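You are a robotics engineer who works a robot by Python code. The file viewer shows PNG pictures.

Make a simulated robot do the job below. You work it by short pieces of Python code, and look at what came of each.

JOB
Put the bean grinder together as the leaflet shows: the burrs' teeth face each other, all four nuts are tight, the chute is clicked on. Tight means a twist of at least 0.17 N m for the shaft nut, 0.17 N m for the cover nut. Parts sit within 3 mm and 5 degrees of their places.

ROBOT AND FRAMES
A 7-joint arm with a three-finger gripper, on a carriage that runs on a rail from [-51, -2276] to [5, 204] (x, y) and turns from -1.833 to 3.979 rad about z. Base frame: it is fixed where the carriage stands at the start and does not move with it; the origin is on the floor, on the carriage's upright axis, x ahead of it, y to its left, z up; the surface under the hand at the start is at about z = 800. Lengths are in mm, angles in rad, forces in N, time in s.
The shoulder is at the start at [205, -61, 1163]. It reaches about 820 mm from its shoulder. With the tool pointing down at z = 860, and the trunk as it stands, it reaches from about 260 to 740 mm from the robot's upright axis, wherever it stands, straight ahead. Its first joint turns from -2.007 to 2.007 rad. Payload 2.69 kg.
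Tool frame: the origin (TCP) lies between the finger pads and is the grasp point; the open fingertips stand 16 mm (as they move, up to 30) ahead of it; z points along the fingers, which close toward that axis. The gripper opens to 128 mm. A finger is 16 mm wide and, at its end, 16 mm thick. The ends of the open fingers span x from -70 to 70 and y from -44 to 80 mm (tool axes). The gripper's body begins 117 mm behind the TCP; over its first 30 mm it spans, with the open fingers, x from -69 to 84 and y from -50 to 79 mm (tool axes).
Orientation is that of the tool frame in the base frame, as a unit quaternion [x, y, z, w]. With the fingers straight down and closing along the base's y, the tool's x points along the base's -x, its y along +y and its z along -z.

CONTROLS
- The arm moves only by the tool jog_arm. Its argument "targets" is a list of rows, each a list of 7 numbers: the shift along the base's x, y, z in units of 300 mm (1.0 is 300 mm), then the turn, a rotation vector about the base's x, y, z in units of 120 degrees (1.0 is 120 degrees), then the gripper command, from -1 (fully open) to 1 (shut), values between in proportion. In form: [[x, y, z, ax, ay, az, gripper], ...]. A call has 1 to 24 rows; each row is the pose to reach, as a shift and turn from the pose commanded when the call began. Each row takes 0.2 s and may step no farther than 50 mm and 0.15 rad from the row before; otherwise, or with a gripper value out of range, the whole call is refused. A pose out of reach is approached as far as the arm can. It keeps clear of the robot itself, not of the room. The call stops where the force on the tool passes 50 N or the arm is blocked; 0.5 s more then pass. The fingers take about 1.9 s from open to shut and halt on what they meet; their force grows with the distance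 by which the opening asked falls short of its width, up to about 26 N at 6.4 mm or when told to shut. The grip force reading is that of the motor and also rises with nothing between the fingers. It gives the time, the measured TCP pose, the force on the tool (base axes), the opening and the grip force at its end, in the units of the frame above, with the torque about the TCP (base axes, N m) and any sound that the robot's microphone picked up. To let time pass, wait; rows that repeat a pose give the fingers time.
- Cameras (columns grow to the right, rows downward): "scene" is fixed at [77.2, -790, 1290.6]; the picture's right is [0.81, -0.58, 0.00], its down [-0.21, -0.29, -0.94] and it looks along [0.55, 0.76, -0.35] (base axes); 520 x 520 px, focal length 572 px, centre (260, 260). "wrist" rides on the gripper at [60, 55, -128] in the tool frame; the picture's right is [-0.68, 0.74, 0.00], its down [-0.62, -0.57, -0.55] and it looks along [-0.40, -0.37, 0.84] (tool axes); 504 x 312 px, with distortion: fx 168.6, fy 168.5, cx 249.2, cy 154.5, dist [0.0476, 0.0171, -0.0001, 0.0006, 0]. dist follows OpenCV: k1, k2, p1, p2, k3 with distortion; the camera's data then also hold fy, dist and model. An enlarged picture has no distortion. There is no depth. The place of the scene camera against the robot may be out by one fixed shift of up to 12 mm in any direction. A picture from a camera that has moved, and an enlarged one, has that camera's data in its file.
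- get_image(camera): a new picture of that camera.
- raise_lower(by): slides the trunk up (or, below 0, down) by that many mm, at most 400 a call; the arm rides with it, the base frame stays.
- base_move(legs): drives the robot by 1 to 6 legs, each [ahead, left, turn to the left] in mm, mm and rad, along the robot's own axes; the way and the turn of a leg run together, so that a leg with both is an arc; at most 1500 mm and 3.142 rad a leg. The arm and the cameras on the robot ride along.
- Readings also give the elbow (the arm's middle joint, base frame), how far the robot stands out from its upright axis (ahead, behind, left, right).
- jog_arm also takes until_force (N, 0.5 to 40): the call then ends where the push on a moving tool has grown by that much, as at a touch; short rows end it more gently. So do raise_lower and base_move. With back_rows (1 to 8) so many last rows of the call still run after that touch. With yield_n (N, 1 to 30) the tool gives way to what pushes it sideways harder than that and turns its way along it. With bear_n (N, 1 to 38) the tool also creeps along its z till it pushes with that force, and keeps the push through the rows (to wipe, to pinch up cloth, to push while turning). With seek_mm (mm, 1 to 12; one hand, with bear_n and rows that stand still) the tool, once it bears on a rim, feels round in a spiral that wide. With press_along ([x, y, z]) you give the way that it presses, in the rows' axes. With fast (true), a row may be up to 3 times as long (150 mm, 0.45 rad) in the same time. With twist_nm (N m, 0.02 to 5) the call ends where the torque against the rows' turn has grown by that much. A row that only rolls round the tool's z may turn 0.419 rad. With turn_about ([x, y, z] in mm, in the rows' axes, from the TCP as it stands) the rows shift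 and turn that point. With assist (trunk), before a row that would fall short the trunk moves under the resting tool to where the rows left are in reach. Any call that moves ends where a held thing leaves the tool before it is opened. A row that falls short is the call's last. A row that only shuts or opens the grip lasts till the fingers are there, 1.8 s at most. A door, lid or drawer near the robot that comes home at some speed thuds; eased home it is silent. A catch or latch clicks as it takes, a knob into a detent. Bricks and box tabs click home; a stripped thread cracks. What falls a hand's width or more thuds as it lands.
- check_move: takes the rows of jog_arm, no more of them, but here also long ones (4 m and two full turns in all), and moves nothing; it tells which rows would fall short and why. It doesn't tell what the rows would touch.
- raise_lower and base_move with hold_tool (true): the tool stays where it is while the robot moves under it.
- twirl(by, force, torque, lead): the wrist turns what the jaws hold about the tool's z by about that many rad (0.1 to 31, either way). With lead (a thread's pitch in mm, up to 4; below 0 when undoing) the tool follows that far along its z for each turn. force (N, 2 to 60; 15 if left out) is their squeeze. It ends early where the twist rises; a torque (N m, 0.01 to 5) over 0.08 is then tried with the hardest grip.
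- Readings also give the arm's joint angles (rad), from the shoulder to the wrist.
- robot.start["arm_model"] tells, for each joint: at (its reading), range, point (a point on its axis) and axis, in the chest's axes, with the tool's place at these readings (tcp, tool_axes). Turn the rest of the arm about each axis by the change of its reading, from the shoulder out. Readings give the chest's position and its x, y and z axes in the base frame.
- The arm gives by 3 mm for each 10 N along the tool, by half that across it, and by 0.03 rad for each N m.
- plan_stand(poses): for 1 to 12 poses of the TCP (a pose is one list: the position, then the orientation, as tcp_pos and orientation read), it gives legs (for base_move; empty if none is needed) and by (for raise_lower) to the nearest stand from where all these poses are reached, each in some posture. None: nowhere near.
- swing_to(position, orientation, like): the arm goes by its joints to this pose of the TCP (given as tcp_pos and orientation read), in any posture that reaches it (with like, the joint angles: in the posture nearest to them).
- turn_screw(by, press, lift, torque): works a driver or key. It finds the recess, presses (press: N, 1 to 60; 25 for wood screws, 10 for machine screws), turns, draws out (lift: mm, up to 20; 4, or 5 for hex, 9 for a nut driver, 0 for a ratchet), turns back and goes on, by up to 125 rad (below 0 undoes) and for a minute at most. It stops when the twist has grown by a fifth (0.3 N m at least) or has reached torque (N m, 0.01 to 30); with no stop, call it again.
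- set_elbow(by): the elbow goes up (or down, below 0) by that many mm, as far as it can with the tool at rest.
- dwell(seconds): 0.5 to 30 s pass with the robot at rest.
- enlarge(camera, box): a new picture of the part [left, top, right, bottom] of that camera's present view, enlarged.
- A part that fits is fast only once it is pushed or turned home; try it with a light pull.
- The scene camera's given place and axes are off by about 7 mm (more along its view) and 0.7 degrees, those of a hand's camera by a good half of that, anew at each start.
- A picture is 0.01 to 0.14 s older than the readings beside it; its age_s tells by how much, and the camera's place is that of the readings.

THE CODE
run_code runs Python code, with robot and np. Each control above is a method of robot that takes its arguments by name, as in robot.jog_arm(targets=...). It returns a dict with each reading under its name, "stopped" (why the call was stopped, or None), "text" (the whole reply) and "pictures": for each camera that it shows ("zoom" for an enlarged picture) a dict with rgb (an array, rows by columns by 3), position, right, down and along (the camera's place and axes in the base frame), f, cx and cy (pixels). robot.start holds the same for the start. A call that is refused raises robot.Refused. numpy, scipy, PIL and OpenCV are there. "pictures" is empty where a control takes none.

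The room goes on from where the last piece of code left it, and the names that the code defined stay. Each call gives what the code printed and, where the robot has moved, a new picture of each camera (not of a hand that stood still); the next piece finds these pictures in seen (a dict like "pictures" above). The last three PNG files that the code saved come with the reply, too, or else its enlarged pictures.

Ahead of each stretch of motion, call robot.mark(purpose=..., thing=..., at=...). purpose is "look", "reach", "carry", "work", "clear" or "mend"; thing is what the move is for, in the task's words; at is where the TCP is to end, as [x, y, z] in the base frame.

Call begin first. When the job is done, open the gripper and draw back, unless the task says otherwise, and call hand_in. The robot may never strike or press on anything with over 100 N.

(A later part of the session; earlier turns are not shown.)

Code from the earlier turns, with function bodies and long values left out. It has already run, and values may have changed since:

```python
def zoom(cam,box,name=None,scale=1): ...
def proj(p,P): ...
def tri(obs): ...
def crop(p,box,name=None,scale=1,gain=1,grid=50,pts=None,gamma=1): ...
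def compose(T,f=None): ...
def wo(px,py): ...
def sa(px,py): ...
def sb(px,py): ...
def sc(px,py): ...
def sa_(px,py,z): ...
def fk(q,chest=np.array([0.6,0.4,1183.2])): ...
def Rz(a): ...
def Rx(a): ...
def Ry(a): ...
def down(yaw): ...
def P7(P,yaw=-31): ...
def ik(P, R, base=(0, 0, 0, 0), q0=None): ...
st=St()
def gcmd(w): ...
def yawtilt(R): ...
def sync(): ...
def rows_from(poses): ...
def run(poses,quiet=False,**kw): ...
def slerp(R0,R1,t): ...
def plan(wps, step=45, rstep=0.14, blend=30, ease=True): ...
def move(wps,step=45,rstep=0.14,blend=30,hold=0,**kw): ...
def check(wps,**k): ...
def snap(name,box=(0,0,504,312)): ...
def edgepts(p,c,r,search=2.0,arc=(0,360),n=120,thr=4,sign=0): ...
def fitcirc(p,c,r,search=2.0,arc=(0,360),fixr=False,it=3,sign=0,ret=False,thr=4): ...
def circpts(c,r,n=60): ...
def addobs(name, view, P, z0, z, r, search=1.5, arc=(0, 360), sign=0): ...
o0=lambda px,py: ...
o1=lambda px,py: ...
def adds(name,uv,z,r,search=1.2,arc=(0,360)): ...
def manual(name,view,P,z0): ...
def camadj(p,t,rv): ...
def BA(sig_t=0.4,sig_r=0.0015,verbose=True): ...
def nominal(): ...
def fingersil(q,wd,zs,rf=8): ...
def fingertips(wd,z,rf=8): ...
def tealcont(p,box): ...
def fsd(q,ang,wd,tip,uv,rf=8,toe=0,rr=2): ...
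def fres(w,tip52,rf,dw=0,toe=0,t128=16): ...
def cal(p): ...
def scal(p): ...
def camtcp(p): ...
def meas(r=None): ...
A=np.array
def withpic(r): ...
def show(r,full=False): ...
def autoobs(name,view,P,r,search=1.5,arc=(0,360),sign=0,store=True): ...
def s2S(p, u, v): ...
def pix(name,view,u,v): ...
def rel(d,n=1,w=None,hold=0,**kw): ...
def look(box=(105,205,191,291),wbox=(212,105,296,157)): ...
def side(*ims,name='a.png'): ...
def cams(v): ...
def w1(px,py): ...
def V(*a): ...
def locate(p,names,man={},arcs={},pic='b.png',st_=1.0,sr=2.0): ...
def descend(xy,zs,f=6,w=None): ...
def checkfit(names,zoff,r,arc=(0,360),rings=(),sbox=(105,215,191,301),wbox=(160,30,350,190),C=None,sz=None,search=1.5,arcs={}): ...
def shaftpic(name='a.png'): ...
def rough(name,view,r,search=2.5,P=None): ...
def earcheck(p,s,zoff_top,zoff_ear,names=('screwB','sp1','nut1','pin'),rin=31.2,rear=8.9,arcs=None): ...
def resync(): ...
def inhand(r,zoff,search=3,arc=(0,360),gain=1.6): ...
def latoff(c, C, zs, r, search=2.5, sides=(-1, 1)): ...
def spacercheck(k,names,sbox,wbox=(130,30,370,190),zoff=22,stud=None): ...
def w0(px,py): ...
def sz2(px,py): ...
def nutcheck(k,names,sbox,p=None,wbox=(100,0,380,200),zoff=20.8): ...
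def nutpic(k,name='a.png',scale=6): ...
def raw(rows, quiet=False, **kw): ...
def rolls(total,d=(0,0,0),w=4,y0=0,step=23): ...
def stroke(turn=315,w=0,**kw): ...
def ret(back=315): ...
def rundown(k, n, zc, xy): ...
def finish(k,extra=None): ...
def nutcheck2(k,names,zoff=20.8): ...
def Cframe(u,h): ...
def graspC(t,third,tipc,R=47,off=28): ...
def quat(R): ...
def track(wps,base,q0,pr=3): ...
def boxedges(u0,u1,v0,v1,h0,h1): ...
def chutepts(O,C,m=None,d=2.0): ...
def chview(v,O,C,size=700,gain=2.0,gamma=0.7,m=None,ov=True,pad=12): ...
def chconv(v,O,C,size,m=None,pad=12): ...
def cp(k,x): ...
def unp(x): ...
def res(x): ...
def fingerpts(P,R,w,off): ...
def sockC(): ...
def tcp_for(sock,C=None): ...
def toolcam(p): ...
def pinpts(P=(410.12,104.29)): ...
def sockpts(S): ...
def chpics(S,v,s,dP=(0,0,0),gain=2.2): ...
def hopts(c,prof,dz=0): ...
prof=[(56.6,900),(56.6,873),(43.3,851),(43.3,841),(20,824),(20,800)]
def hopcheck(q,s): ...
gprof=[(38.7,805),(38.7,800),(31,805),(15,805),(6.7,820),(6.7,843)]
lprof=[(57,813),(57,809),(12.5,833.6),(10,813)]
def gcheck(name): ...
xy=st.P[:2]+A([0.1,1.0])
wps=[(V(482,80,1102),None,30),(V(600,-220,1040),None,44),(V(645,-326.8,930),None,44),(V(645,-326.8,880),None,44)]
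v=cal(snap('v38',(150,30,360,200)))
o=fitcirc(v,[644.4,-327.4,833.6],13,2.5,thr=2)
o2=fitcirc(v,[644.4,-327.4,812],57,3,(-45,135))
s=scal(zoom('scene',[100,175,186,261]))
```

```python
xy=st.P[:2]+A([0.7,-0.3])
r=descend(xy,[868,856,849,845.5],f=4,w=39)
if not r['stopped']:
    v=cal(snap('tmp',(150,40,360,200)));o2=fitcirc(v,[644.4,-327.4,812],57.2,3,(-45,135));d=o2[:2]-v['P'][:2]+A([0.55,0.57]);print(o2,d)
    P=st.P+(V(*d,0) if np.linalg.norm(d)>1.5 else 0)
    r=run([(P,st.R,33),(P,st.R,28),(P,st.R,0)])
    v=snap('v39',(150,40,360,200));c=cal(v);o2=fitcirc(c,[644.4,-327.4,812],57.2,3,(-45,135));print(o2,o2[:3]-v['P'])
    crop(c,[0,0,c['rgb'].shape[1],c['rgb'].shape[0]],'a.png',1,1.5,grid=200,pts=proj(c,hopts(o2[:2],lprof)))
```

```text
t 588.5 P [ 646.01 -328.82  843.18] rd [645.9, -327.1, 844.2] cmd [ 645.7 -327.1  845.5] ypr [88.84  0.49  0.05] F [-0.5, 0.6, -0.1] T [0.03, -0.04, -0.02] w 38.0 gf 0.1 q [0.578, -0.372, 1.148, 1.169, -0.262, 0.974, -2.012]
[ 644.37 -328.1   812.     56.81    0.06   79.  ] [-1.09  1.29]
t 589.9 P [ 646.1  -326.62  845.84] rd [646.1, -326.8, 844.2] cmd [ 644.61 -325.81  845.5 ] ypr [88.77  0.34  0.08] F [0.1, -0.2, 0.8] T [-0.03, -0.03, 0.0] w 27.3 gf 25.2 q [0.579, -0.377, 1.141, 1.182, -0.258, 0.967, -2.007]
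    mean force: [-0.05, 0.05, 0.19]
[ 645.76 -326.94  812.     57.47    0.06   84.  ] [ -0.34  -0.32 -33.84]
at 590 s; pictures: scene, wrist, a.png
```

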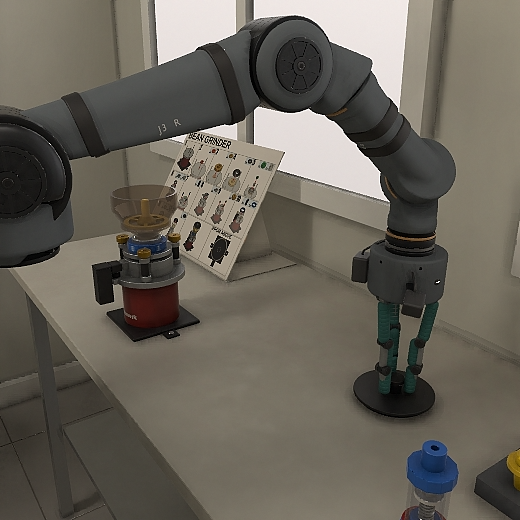

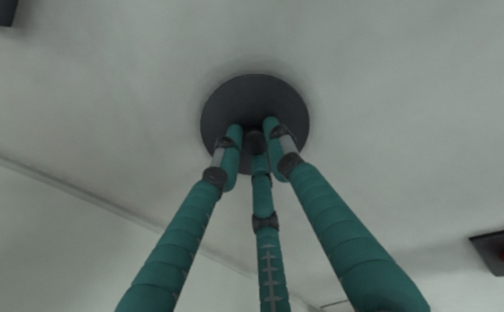

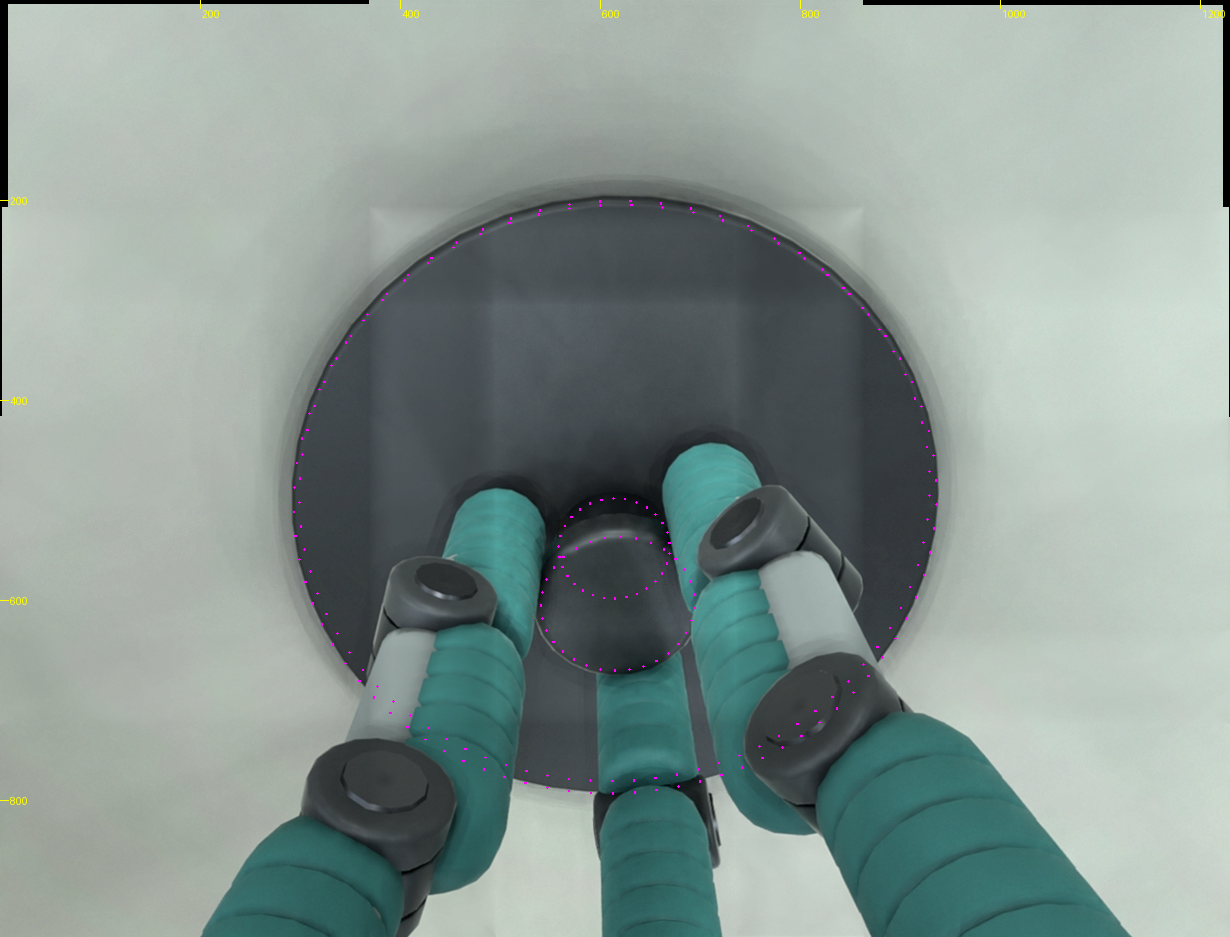

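```python
robot.mark(purpose='carry',thing='lid',at=[473.2,103.6,1080])
wps=[(V(640,-320,920),None,None),(V(540,-70,1115),None,None),(V(473.0,103.6,1125),None,None),(V(473.0,103.6,1094),None,None)]
r=move(wps,blend=35,step=40)
def lcheck(name):
    v=snap(name,(150,30,360,200));q=locate(v,['nutC'],pic=None,arcs={})
    ol=fitcirc(q,[q['P'][0]-0.6,q['P'][1]-0.6,q['P'][2]-33.2],57.2,2.5,(-45,135));print('lid',ol)
    s=scal(zoom('scene',[100,155,186,241]))
    pts=np.vstack([circpts(ol[:3],57.2,70),circpts(ol[:3]-V(0,0,12),52.5,70),circpts([472.7,103.1,1042.4],56.7,70)])
    a=crop(s,[20,60,500,360],None,3.4,1.6,pts=proj(s,pts),gamma=0.8);a.save('a.png')
    u,w_=proj(q,ol[:3])[0];b=crop(q,[u-400,w_-450,u+400,w_+350],'b.png',1.1,1.5,pts=proj(q,pts))
    return q,ol,s
q,ol,s=lcheck('v40')
```

```text
t 593.8 P [ 472.87  103.6  1094.27] rd [471.9, 103.5, 1094.8] cmd [ 473.   103.6 1094. ] ypr [88.7   0.53 -0.02] F [-0.5, 0.8, -1.6] T [-0.03, -0.03, 0.01] w 27.3 gf 25.9 q [0.068, -0.852, 0.382, 1.555, -0.403, 1.435, -1.18]
located TCP [ 472.43  104.23 1094.28] [88.7   0.55  0.01] adj [ 0.67  0.11  0.07 -0.14  0.56  0.27] {'nutC': 0.1}
lid [ 471.55  103.46 1061.08   57.36    0.05   84.  ]
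at 594 s; pictures: scene, wrist, a.png, b.png
```

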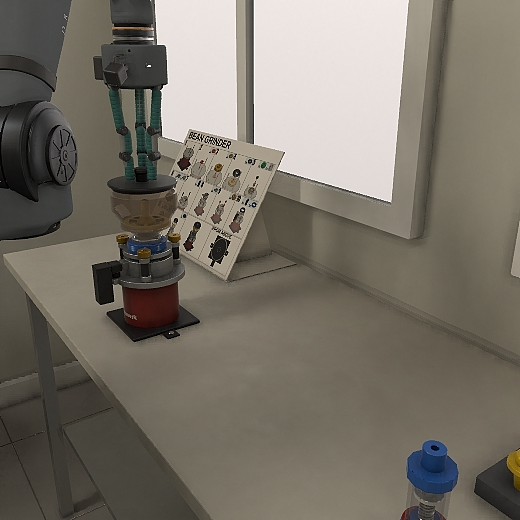

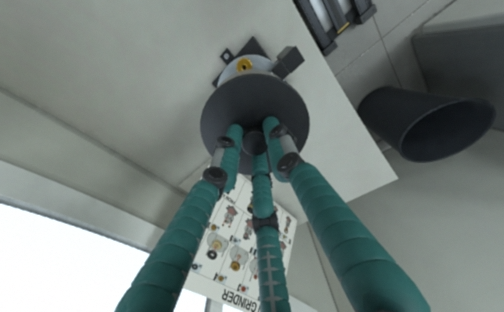

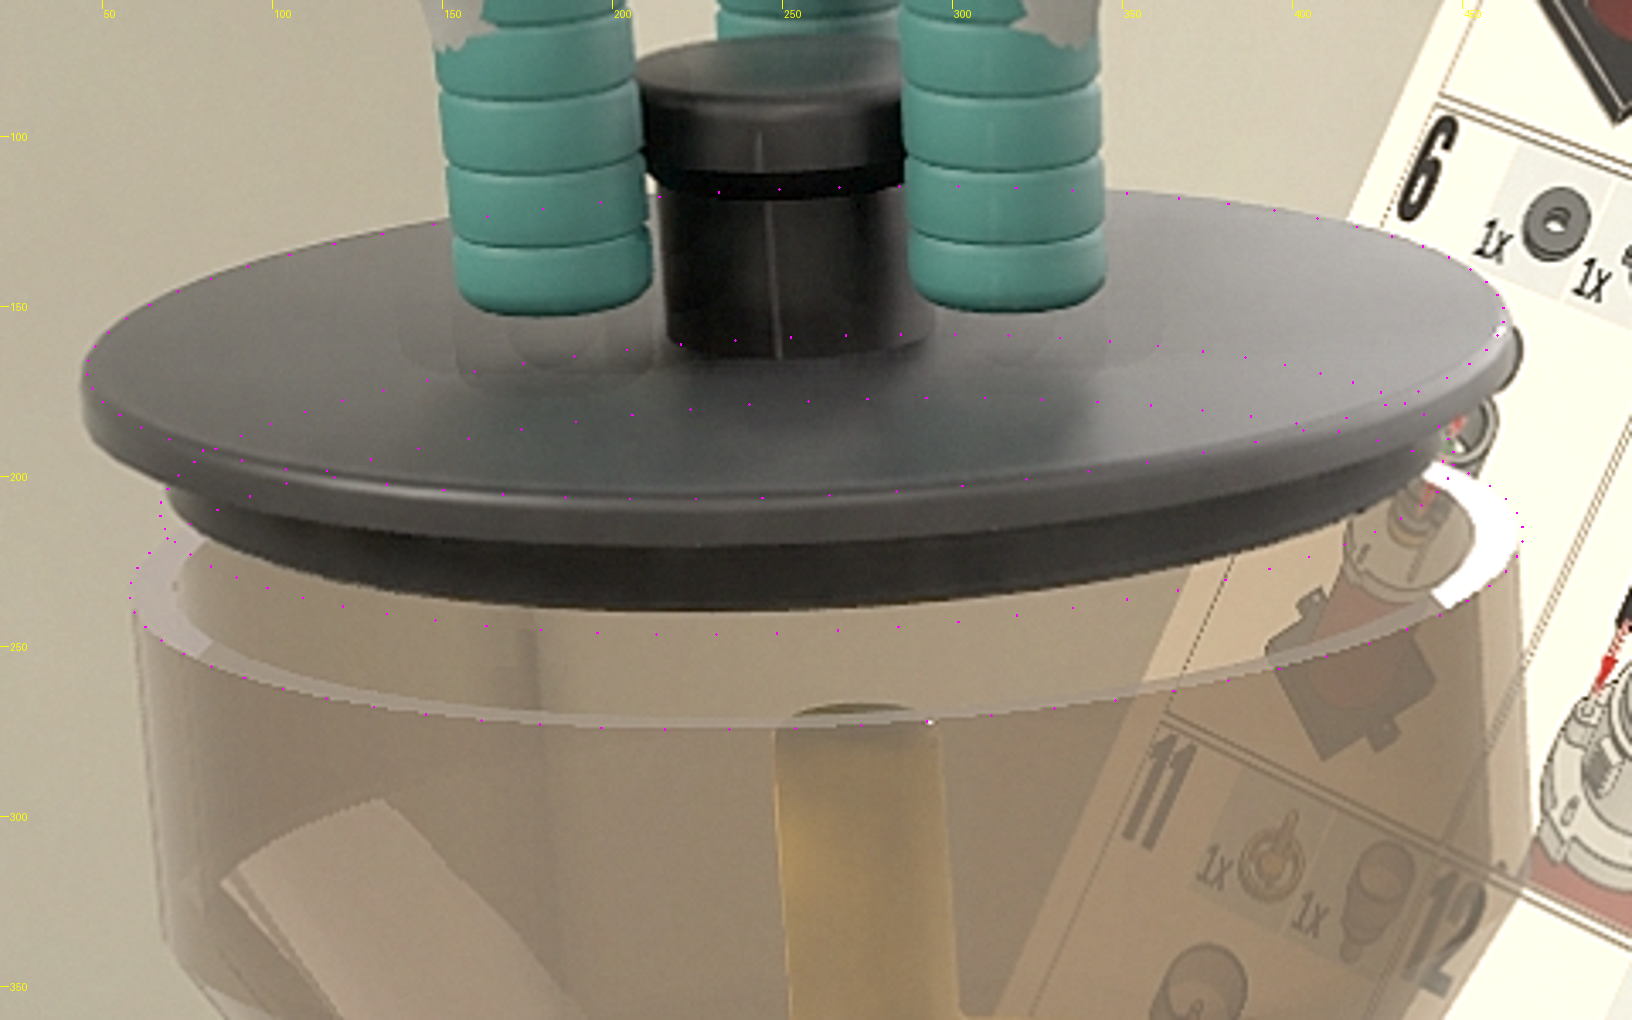

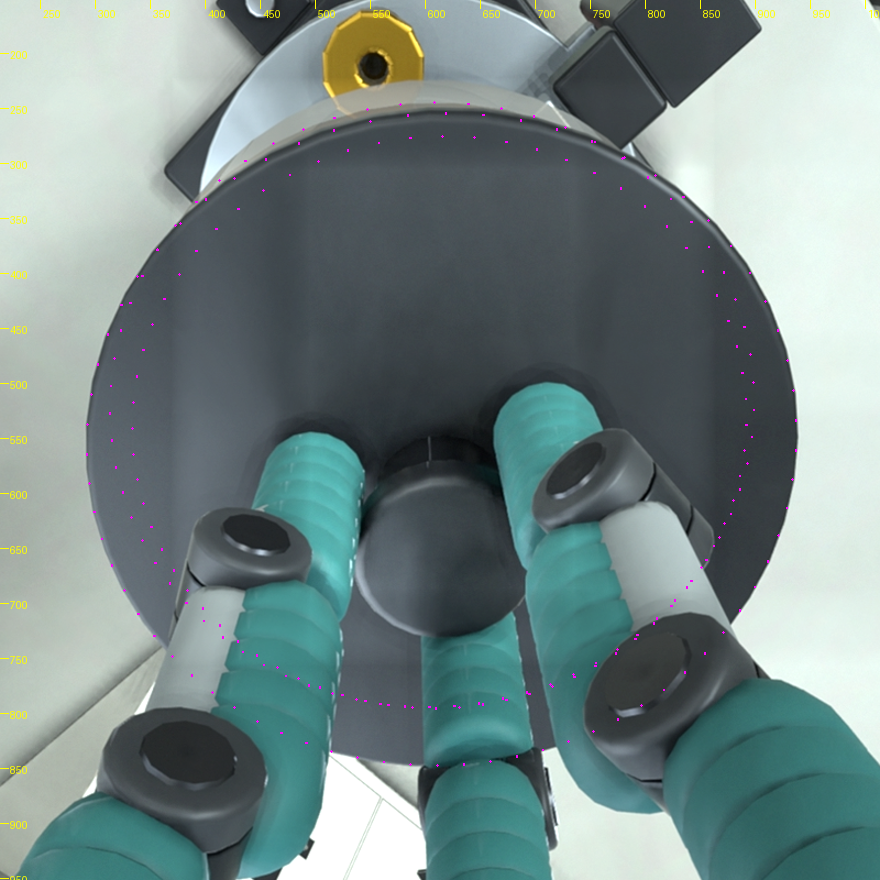

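```python
xy=st.P[:2]+A([0.8,-0.3])
r=descend(xy,[1090.5,1087.5,1085,1082.5,1080.5,1078.5,1076.5],f=6)
print(r['text'].split('chest axes')[1])
q,ol,s=lcheck('v41')
```

```text
t 595.9 P [ 473.21  101.11 1079.59] rd [472.7, 102.1, 1080.0] cmd [ 473.8   103.3  1079.79] ypr [88.77  0.48 -0.04] F [0.3, -0.3, -0.1] T [0.0, -0.02, 0.03] w 27.3 gf 26.0 q [0.084, -0.866, 0.4, 1.59, -0.38, 1.368, -1.159]
    stopped in row 7: the force on the tool changed by as much as was asked; the commanded pose now lies on the row's line, as far along as the tool got
: [[1.0, 0.0005, 0.0001], [-0.0005, 1.0, 0.0], [-0.0001, 0.0, 1.0]]
stopped in row 7: the force on the tool changed by as much as was asked; the commanded pose now lies on the row's line, as far along as the tool got
located TCP [ 473.66  102.01 1079.81] [88.77  0.46  0.  ] adj [ 0.27  0.8   0.33 -0.77  0.24  0.11] {'nutC': 0.1}
lid [ 472.88  101.23 1046.61   57.35    0.05   82.  ]
at 596 s; pictures: scene, wrist, a.png, b.png
```

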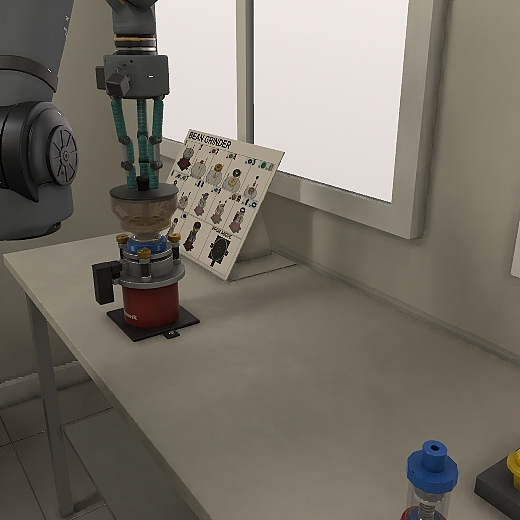

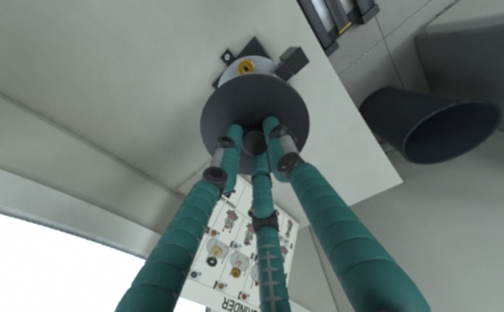

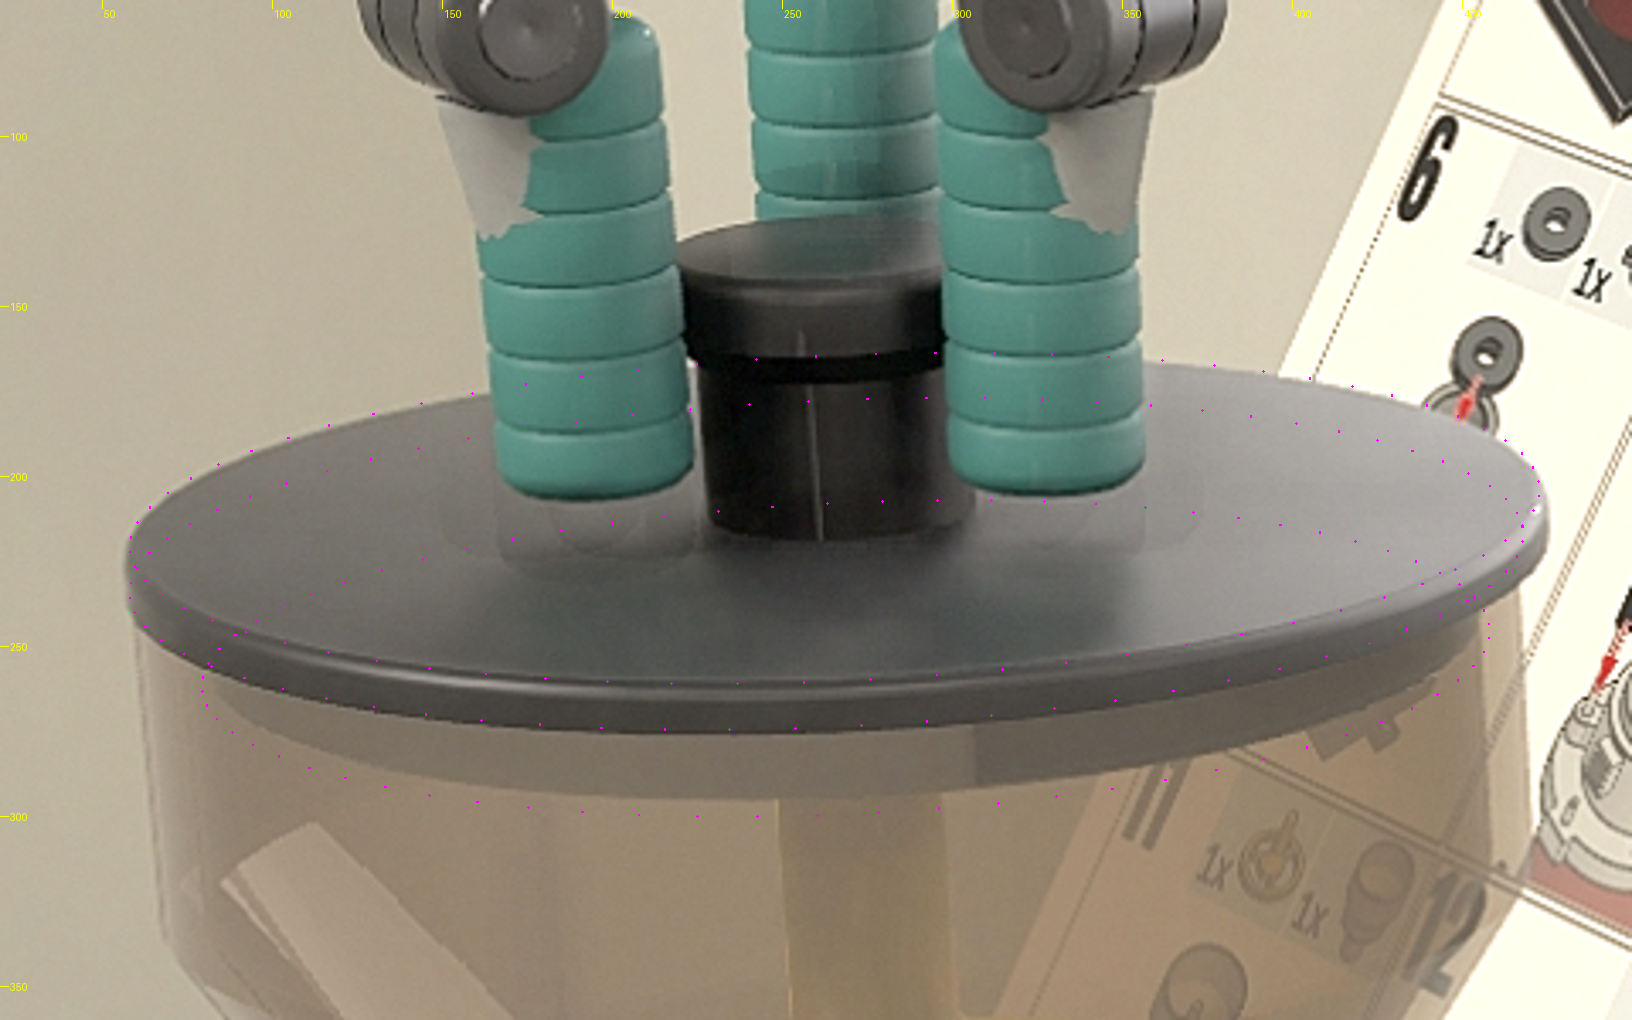

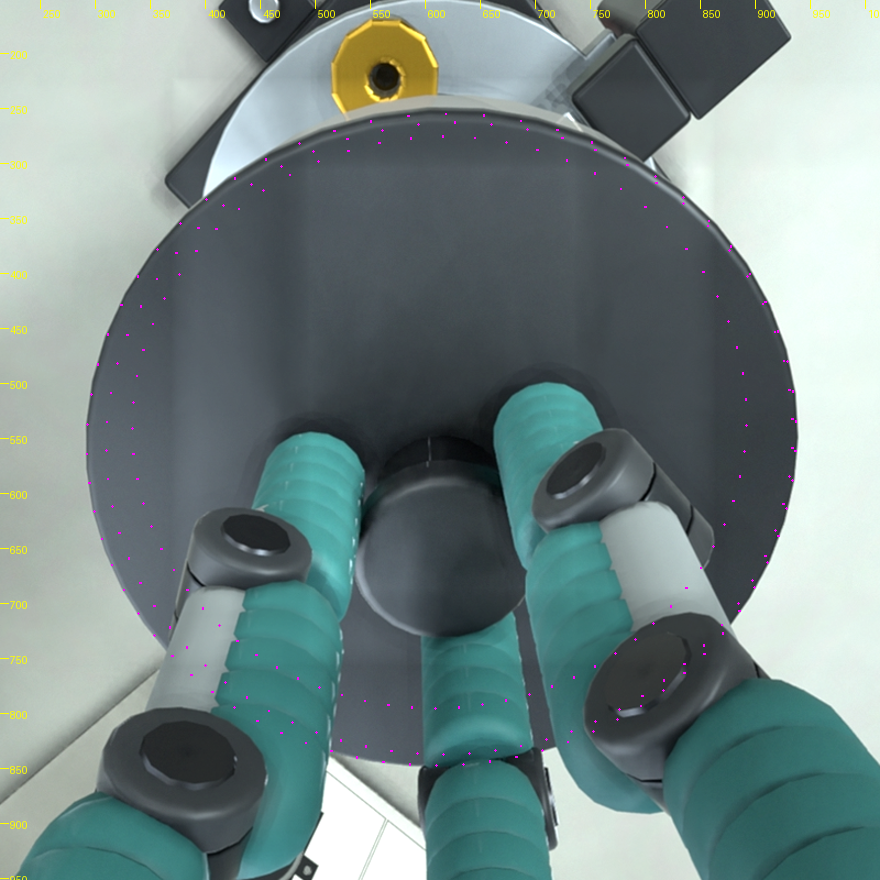

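```python
robot.mark(purpose='work',thing='lid',at=[472.9,103.6,1079.5])
rel([-0.6,1.3,0.2],n=1,hold=1,quiet=True)
r=run([(st.P,st.R,0)]*3,bear_n=10)
print(r['text'].split('chest axes')[1])
q,ol,s=lcheck('v42')
```

```text
t 597.2 P [ 474.29  103.59 1080.17] rd [473.8, 103.2, 1080.4] cmd [ 473.8  103.2 1080.4] ypr [88.81  0.51 -0.03] F [0.9, 0.0, 8.8] T [-0.07, 0.09, 0.01] w 27.3 gf 26.1 q [0.08, -0.862, 0.405, 1.585, -0.38, 1.37, -1.157]
    mean force: [0.51, -0.29, 8.0]
: [[1.0, 0.0005, 0.0006], [-0.0005, 1.0, 0.0004], [-0.0006, -0.0004, 1.0]]
located TCP [ 473.81  103.9  1080.15] [88.81  0.53 -0.01] adj [ 0.5  -0.09 -0.04  0.1   0.42  0.21] {'nutC': 0.1}
lid [ 472.94  103.1  1046.95   57.36    0.05   81.  ]
at 597 s; pictures: scene, wrist, a.png, b.png
```

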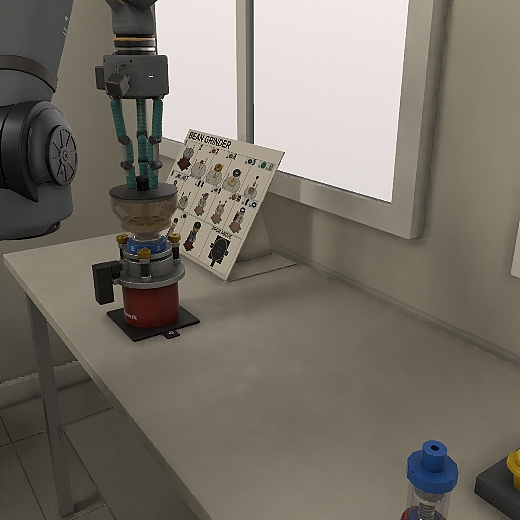

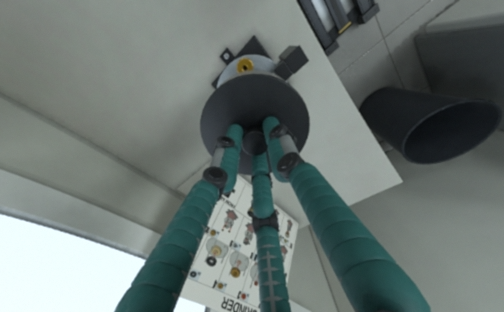

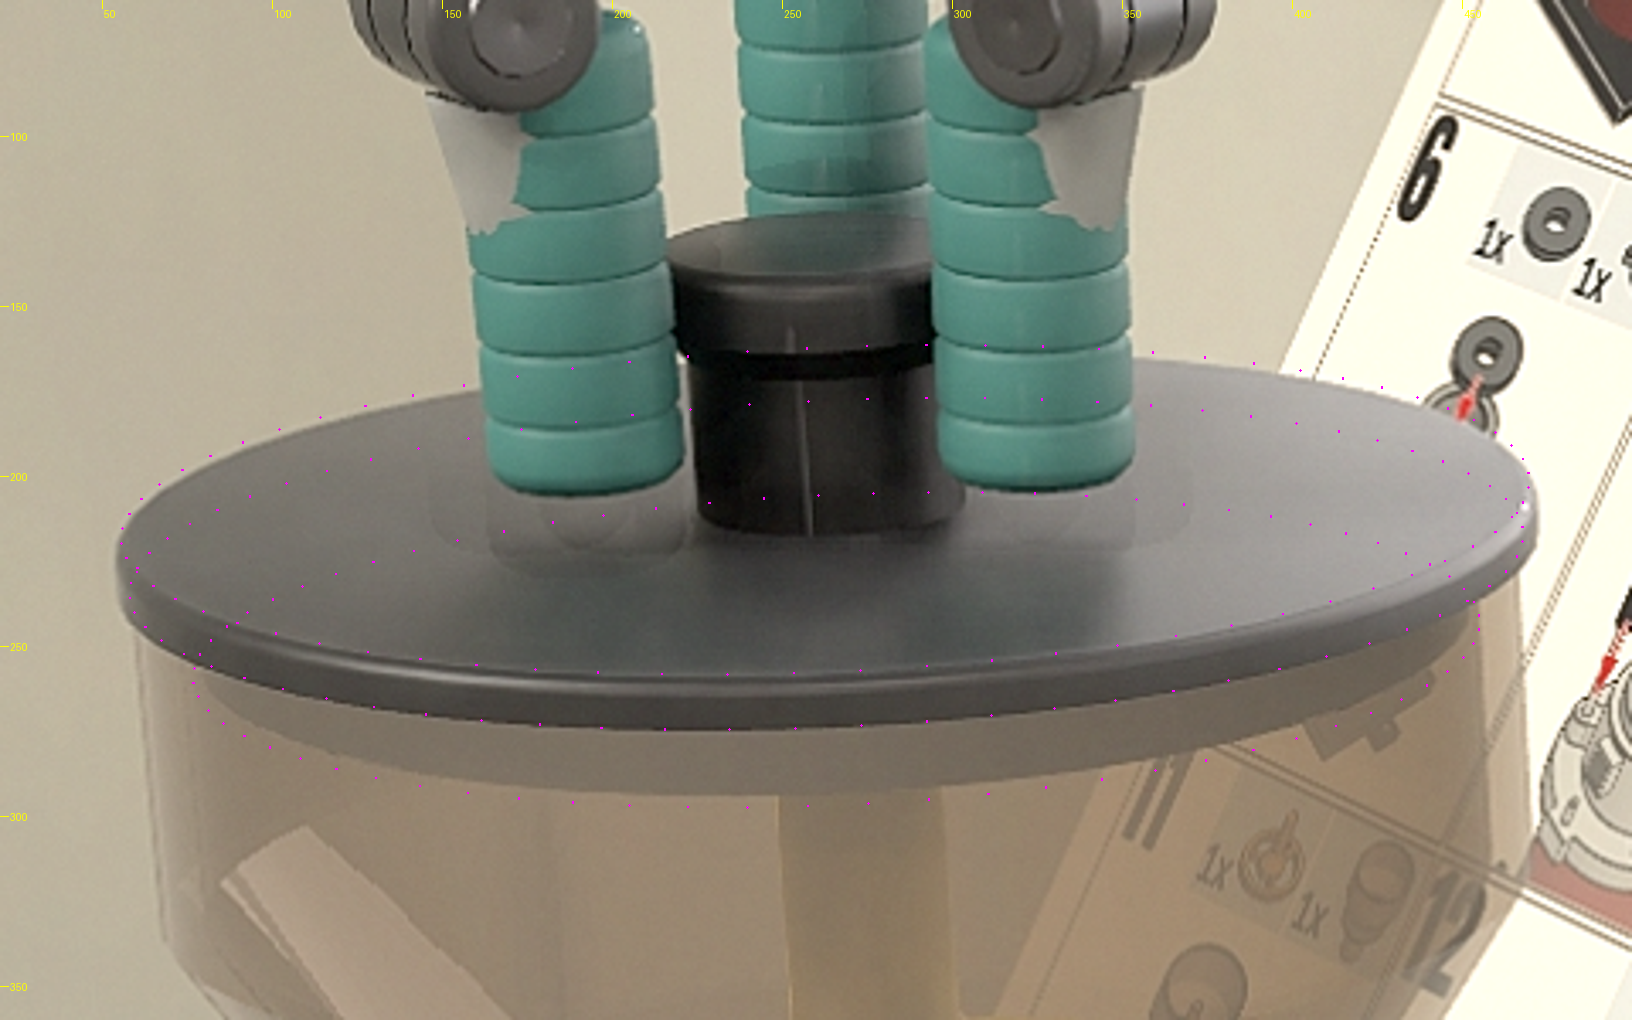

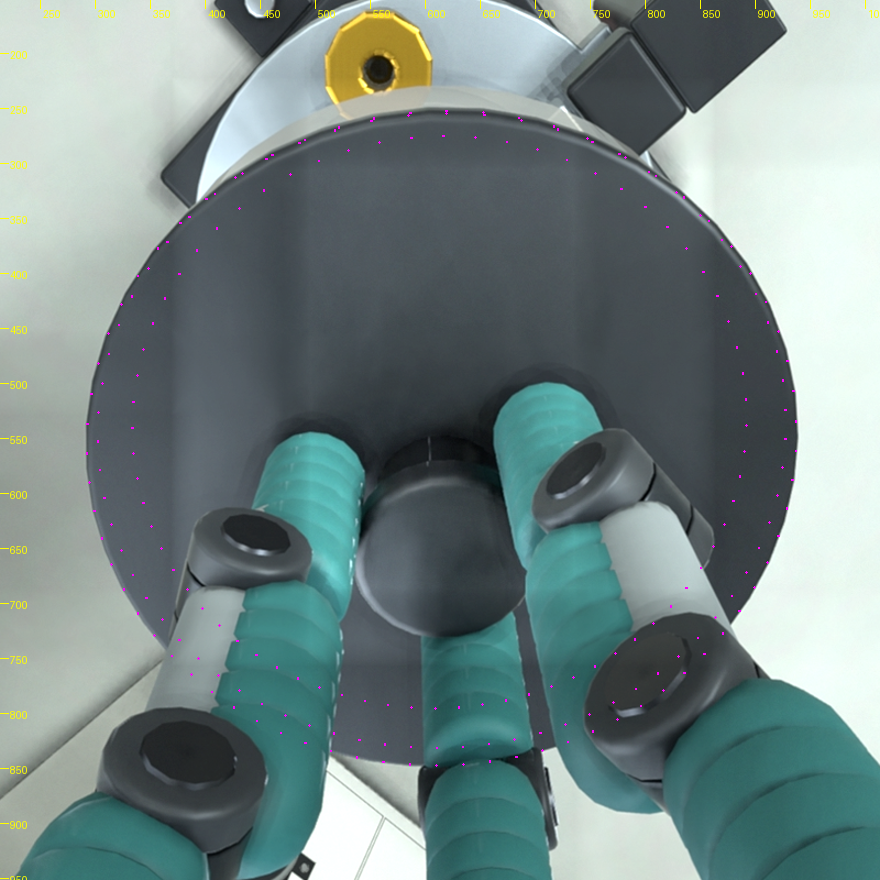

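```python
resync()
robot.mark(purpose='clear',thing='lid',at=[450,0,1160])
run([(st.P+V(0,0,2.5),st.R,44)],quiet=True)
r=move([(V(st.P[0],st.P[1],1130),down(88.7),56),(V(450,0,1160),None,128)],blend=25,step=35,hold=2)
s=scal(zoom('scene',[65,165,245,345]))
crop(s,[0,0,520,520],'a.png',2,1.4)
s2=scal(zoom('scene',[100,165,186,251]))
s3=scal(zoom('scene',[88,222,188,322]))
side(crop(s2,[0,0,520,520],None,1.8,1.4,pts=proj(s2,np.vstack([hopts([472.1,103.0],prof[:4],142.4),circpts([472.1,103,1046.7],57.3),circpts([472.1,103,991.5],39)]))),crop(s3,[0,0,520,520],None,1.8,1.5),name='b.png')
v=cal(snap('v43',(170,80,400,280)))
crop(v,[0,0,v['rgb'].shape[1],v['rgb'].shape[0]],'c.png',0.8,1.4,grid=200)
```

```text
t 599.8 P [ 450.59   -1.3  1155.4 ] rd [450.8, -0.2, 1155.9] cmd [ 450.    0. 1160.] ypr [88.42 -0.39  0.11] F [-1.1, -1.1, -0.7] T [0.01, 0.03, 0.0] w 128.2 gf 0.0 q [0.218, -0.86, 0.099, 1.703, -0.473, 1.592, -1.372]
    mean force: [-0.36, -0.34, 0.13]
at 600 s; pictures: scene, wrist, a.png, b.png, c.png
```

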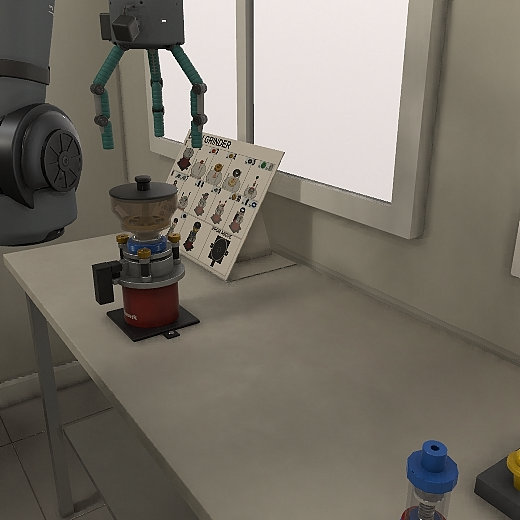

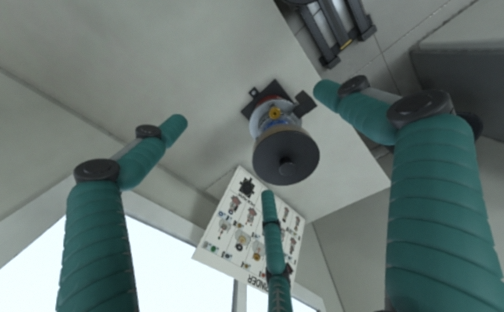

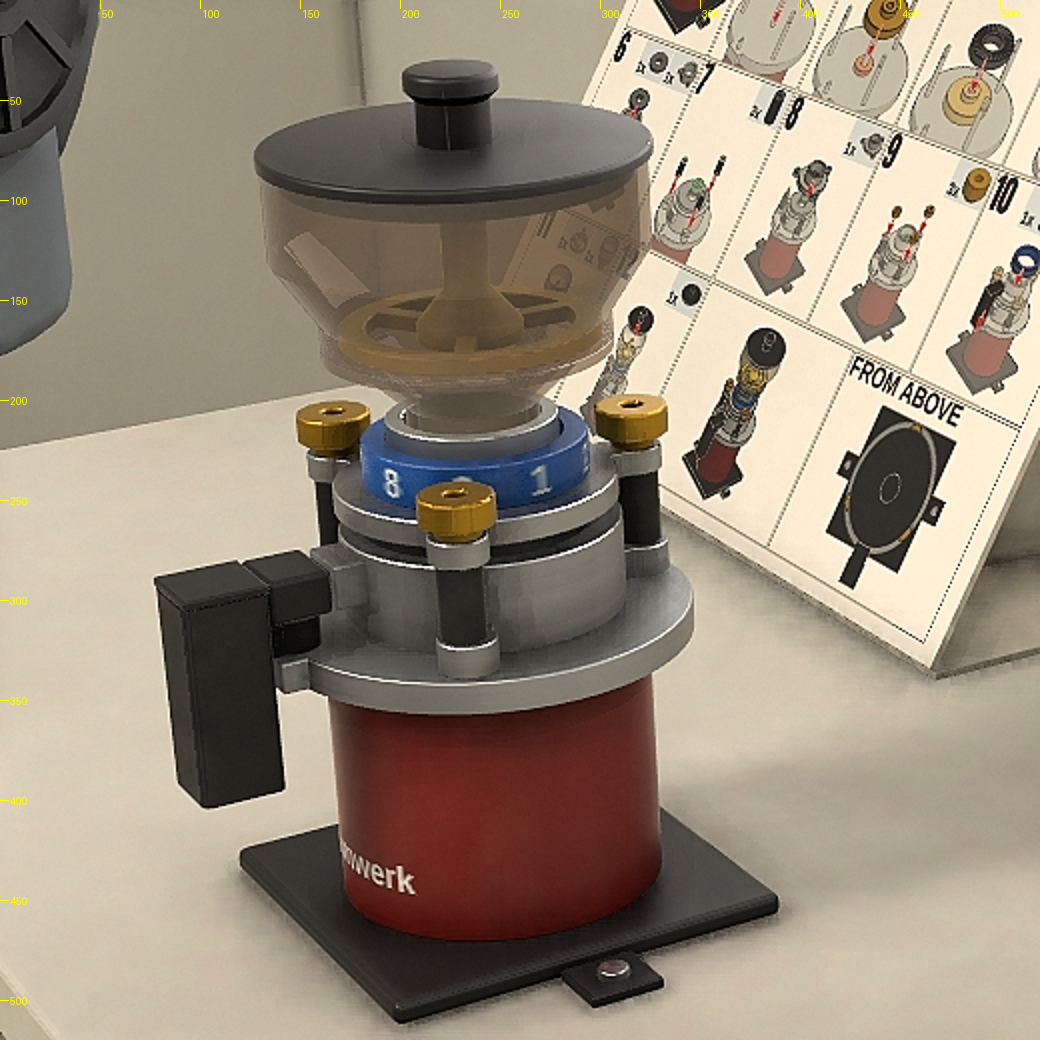

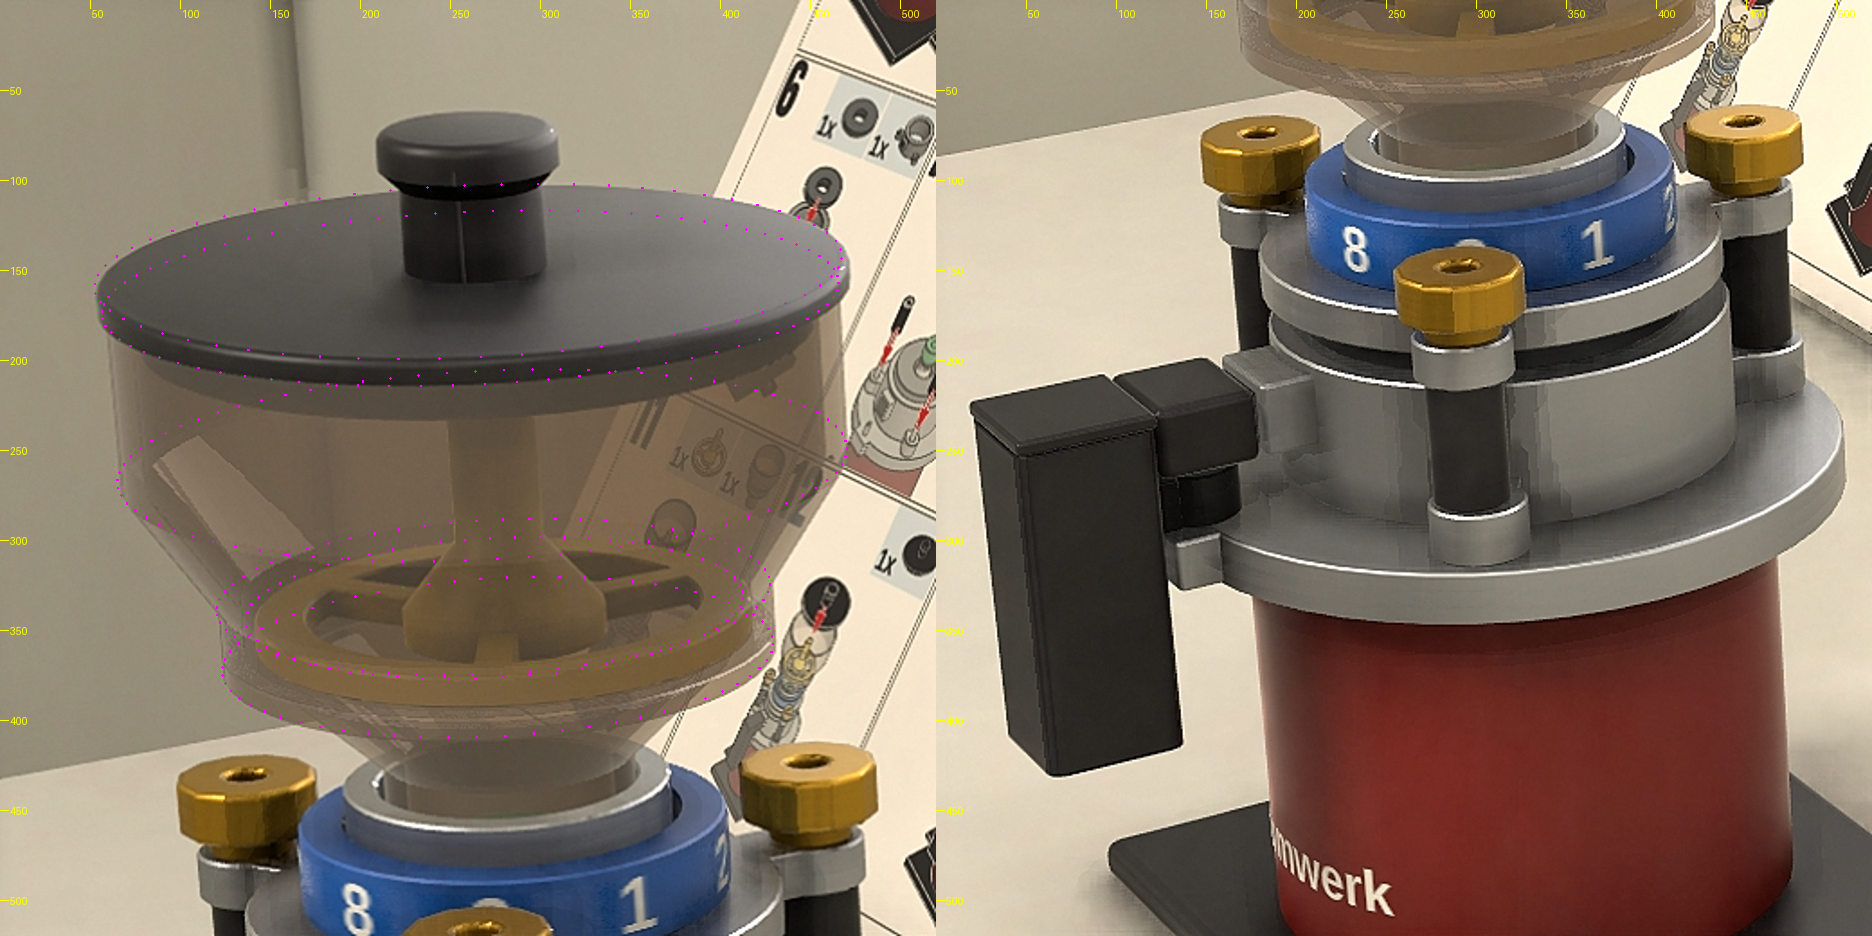

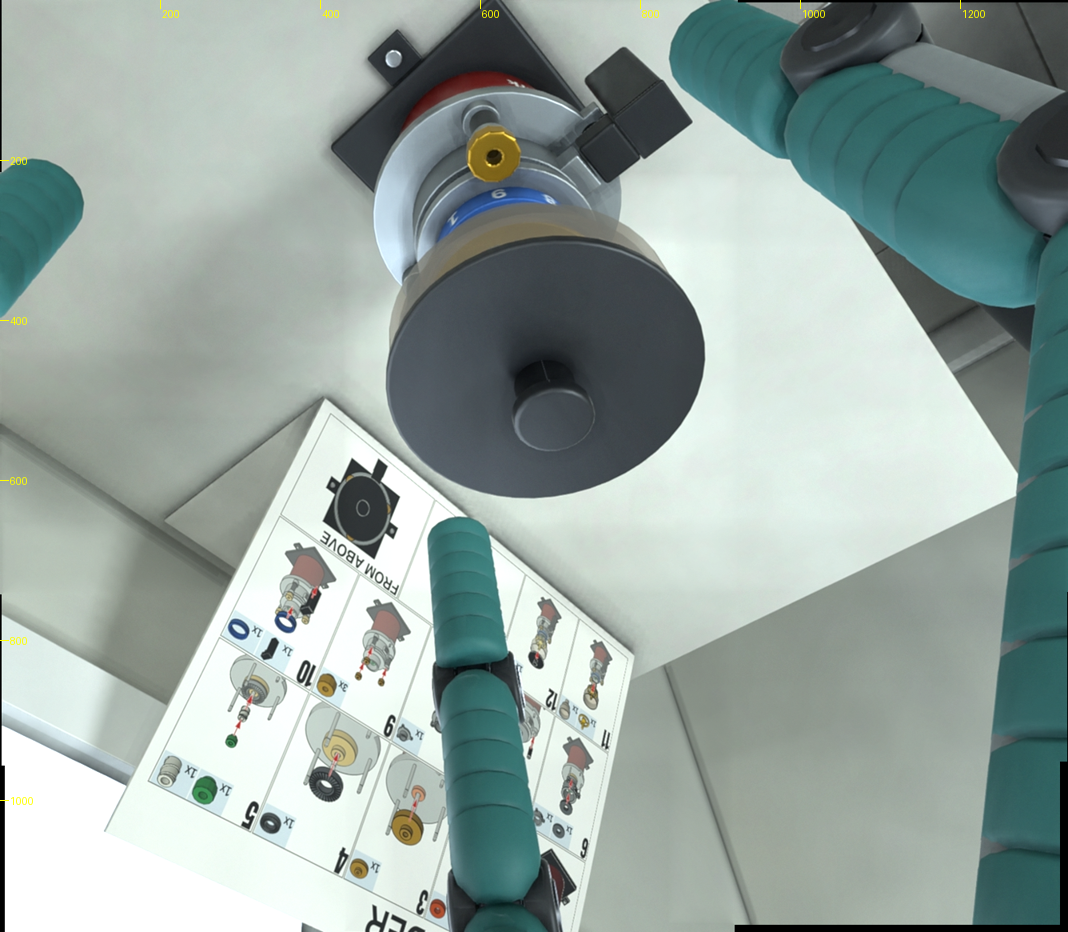

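Request:
hand_in()

```text
Handed in.
```

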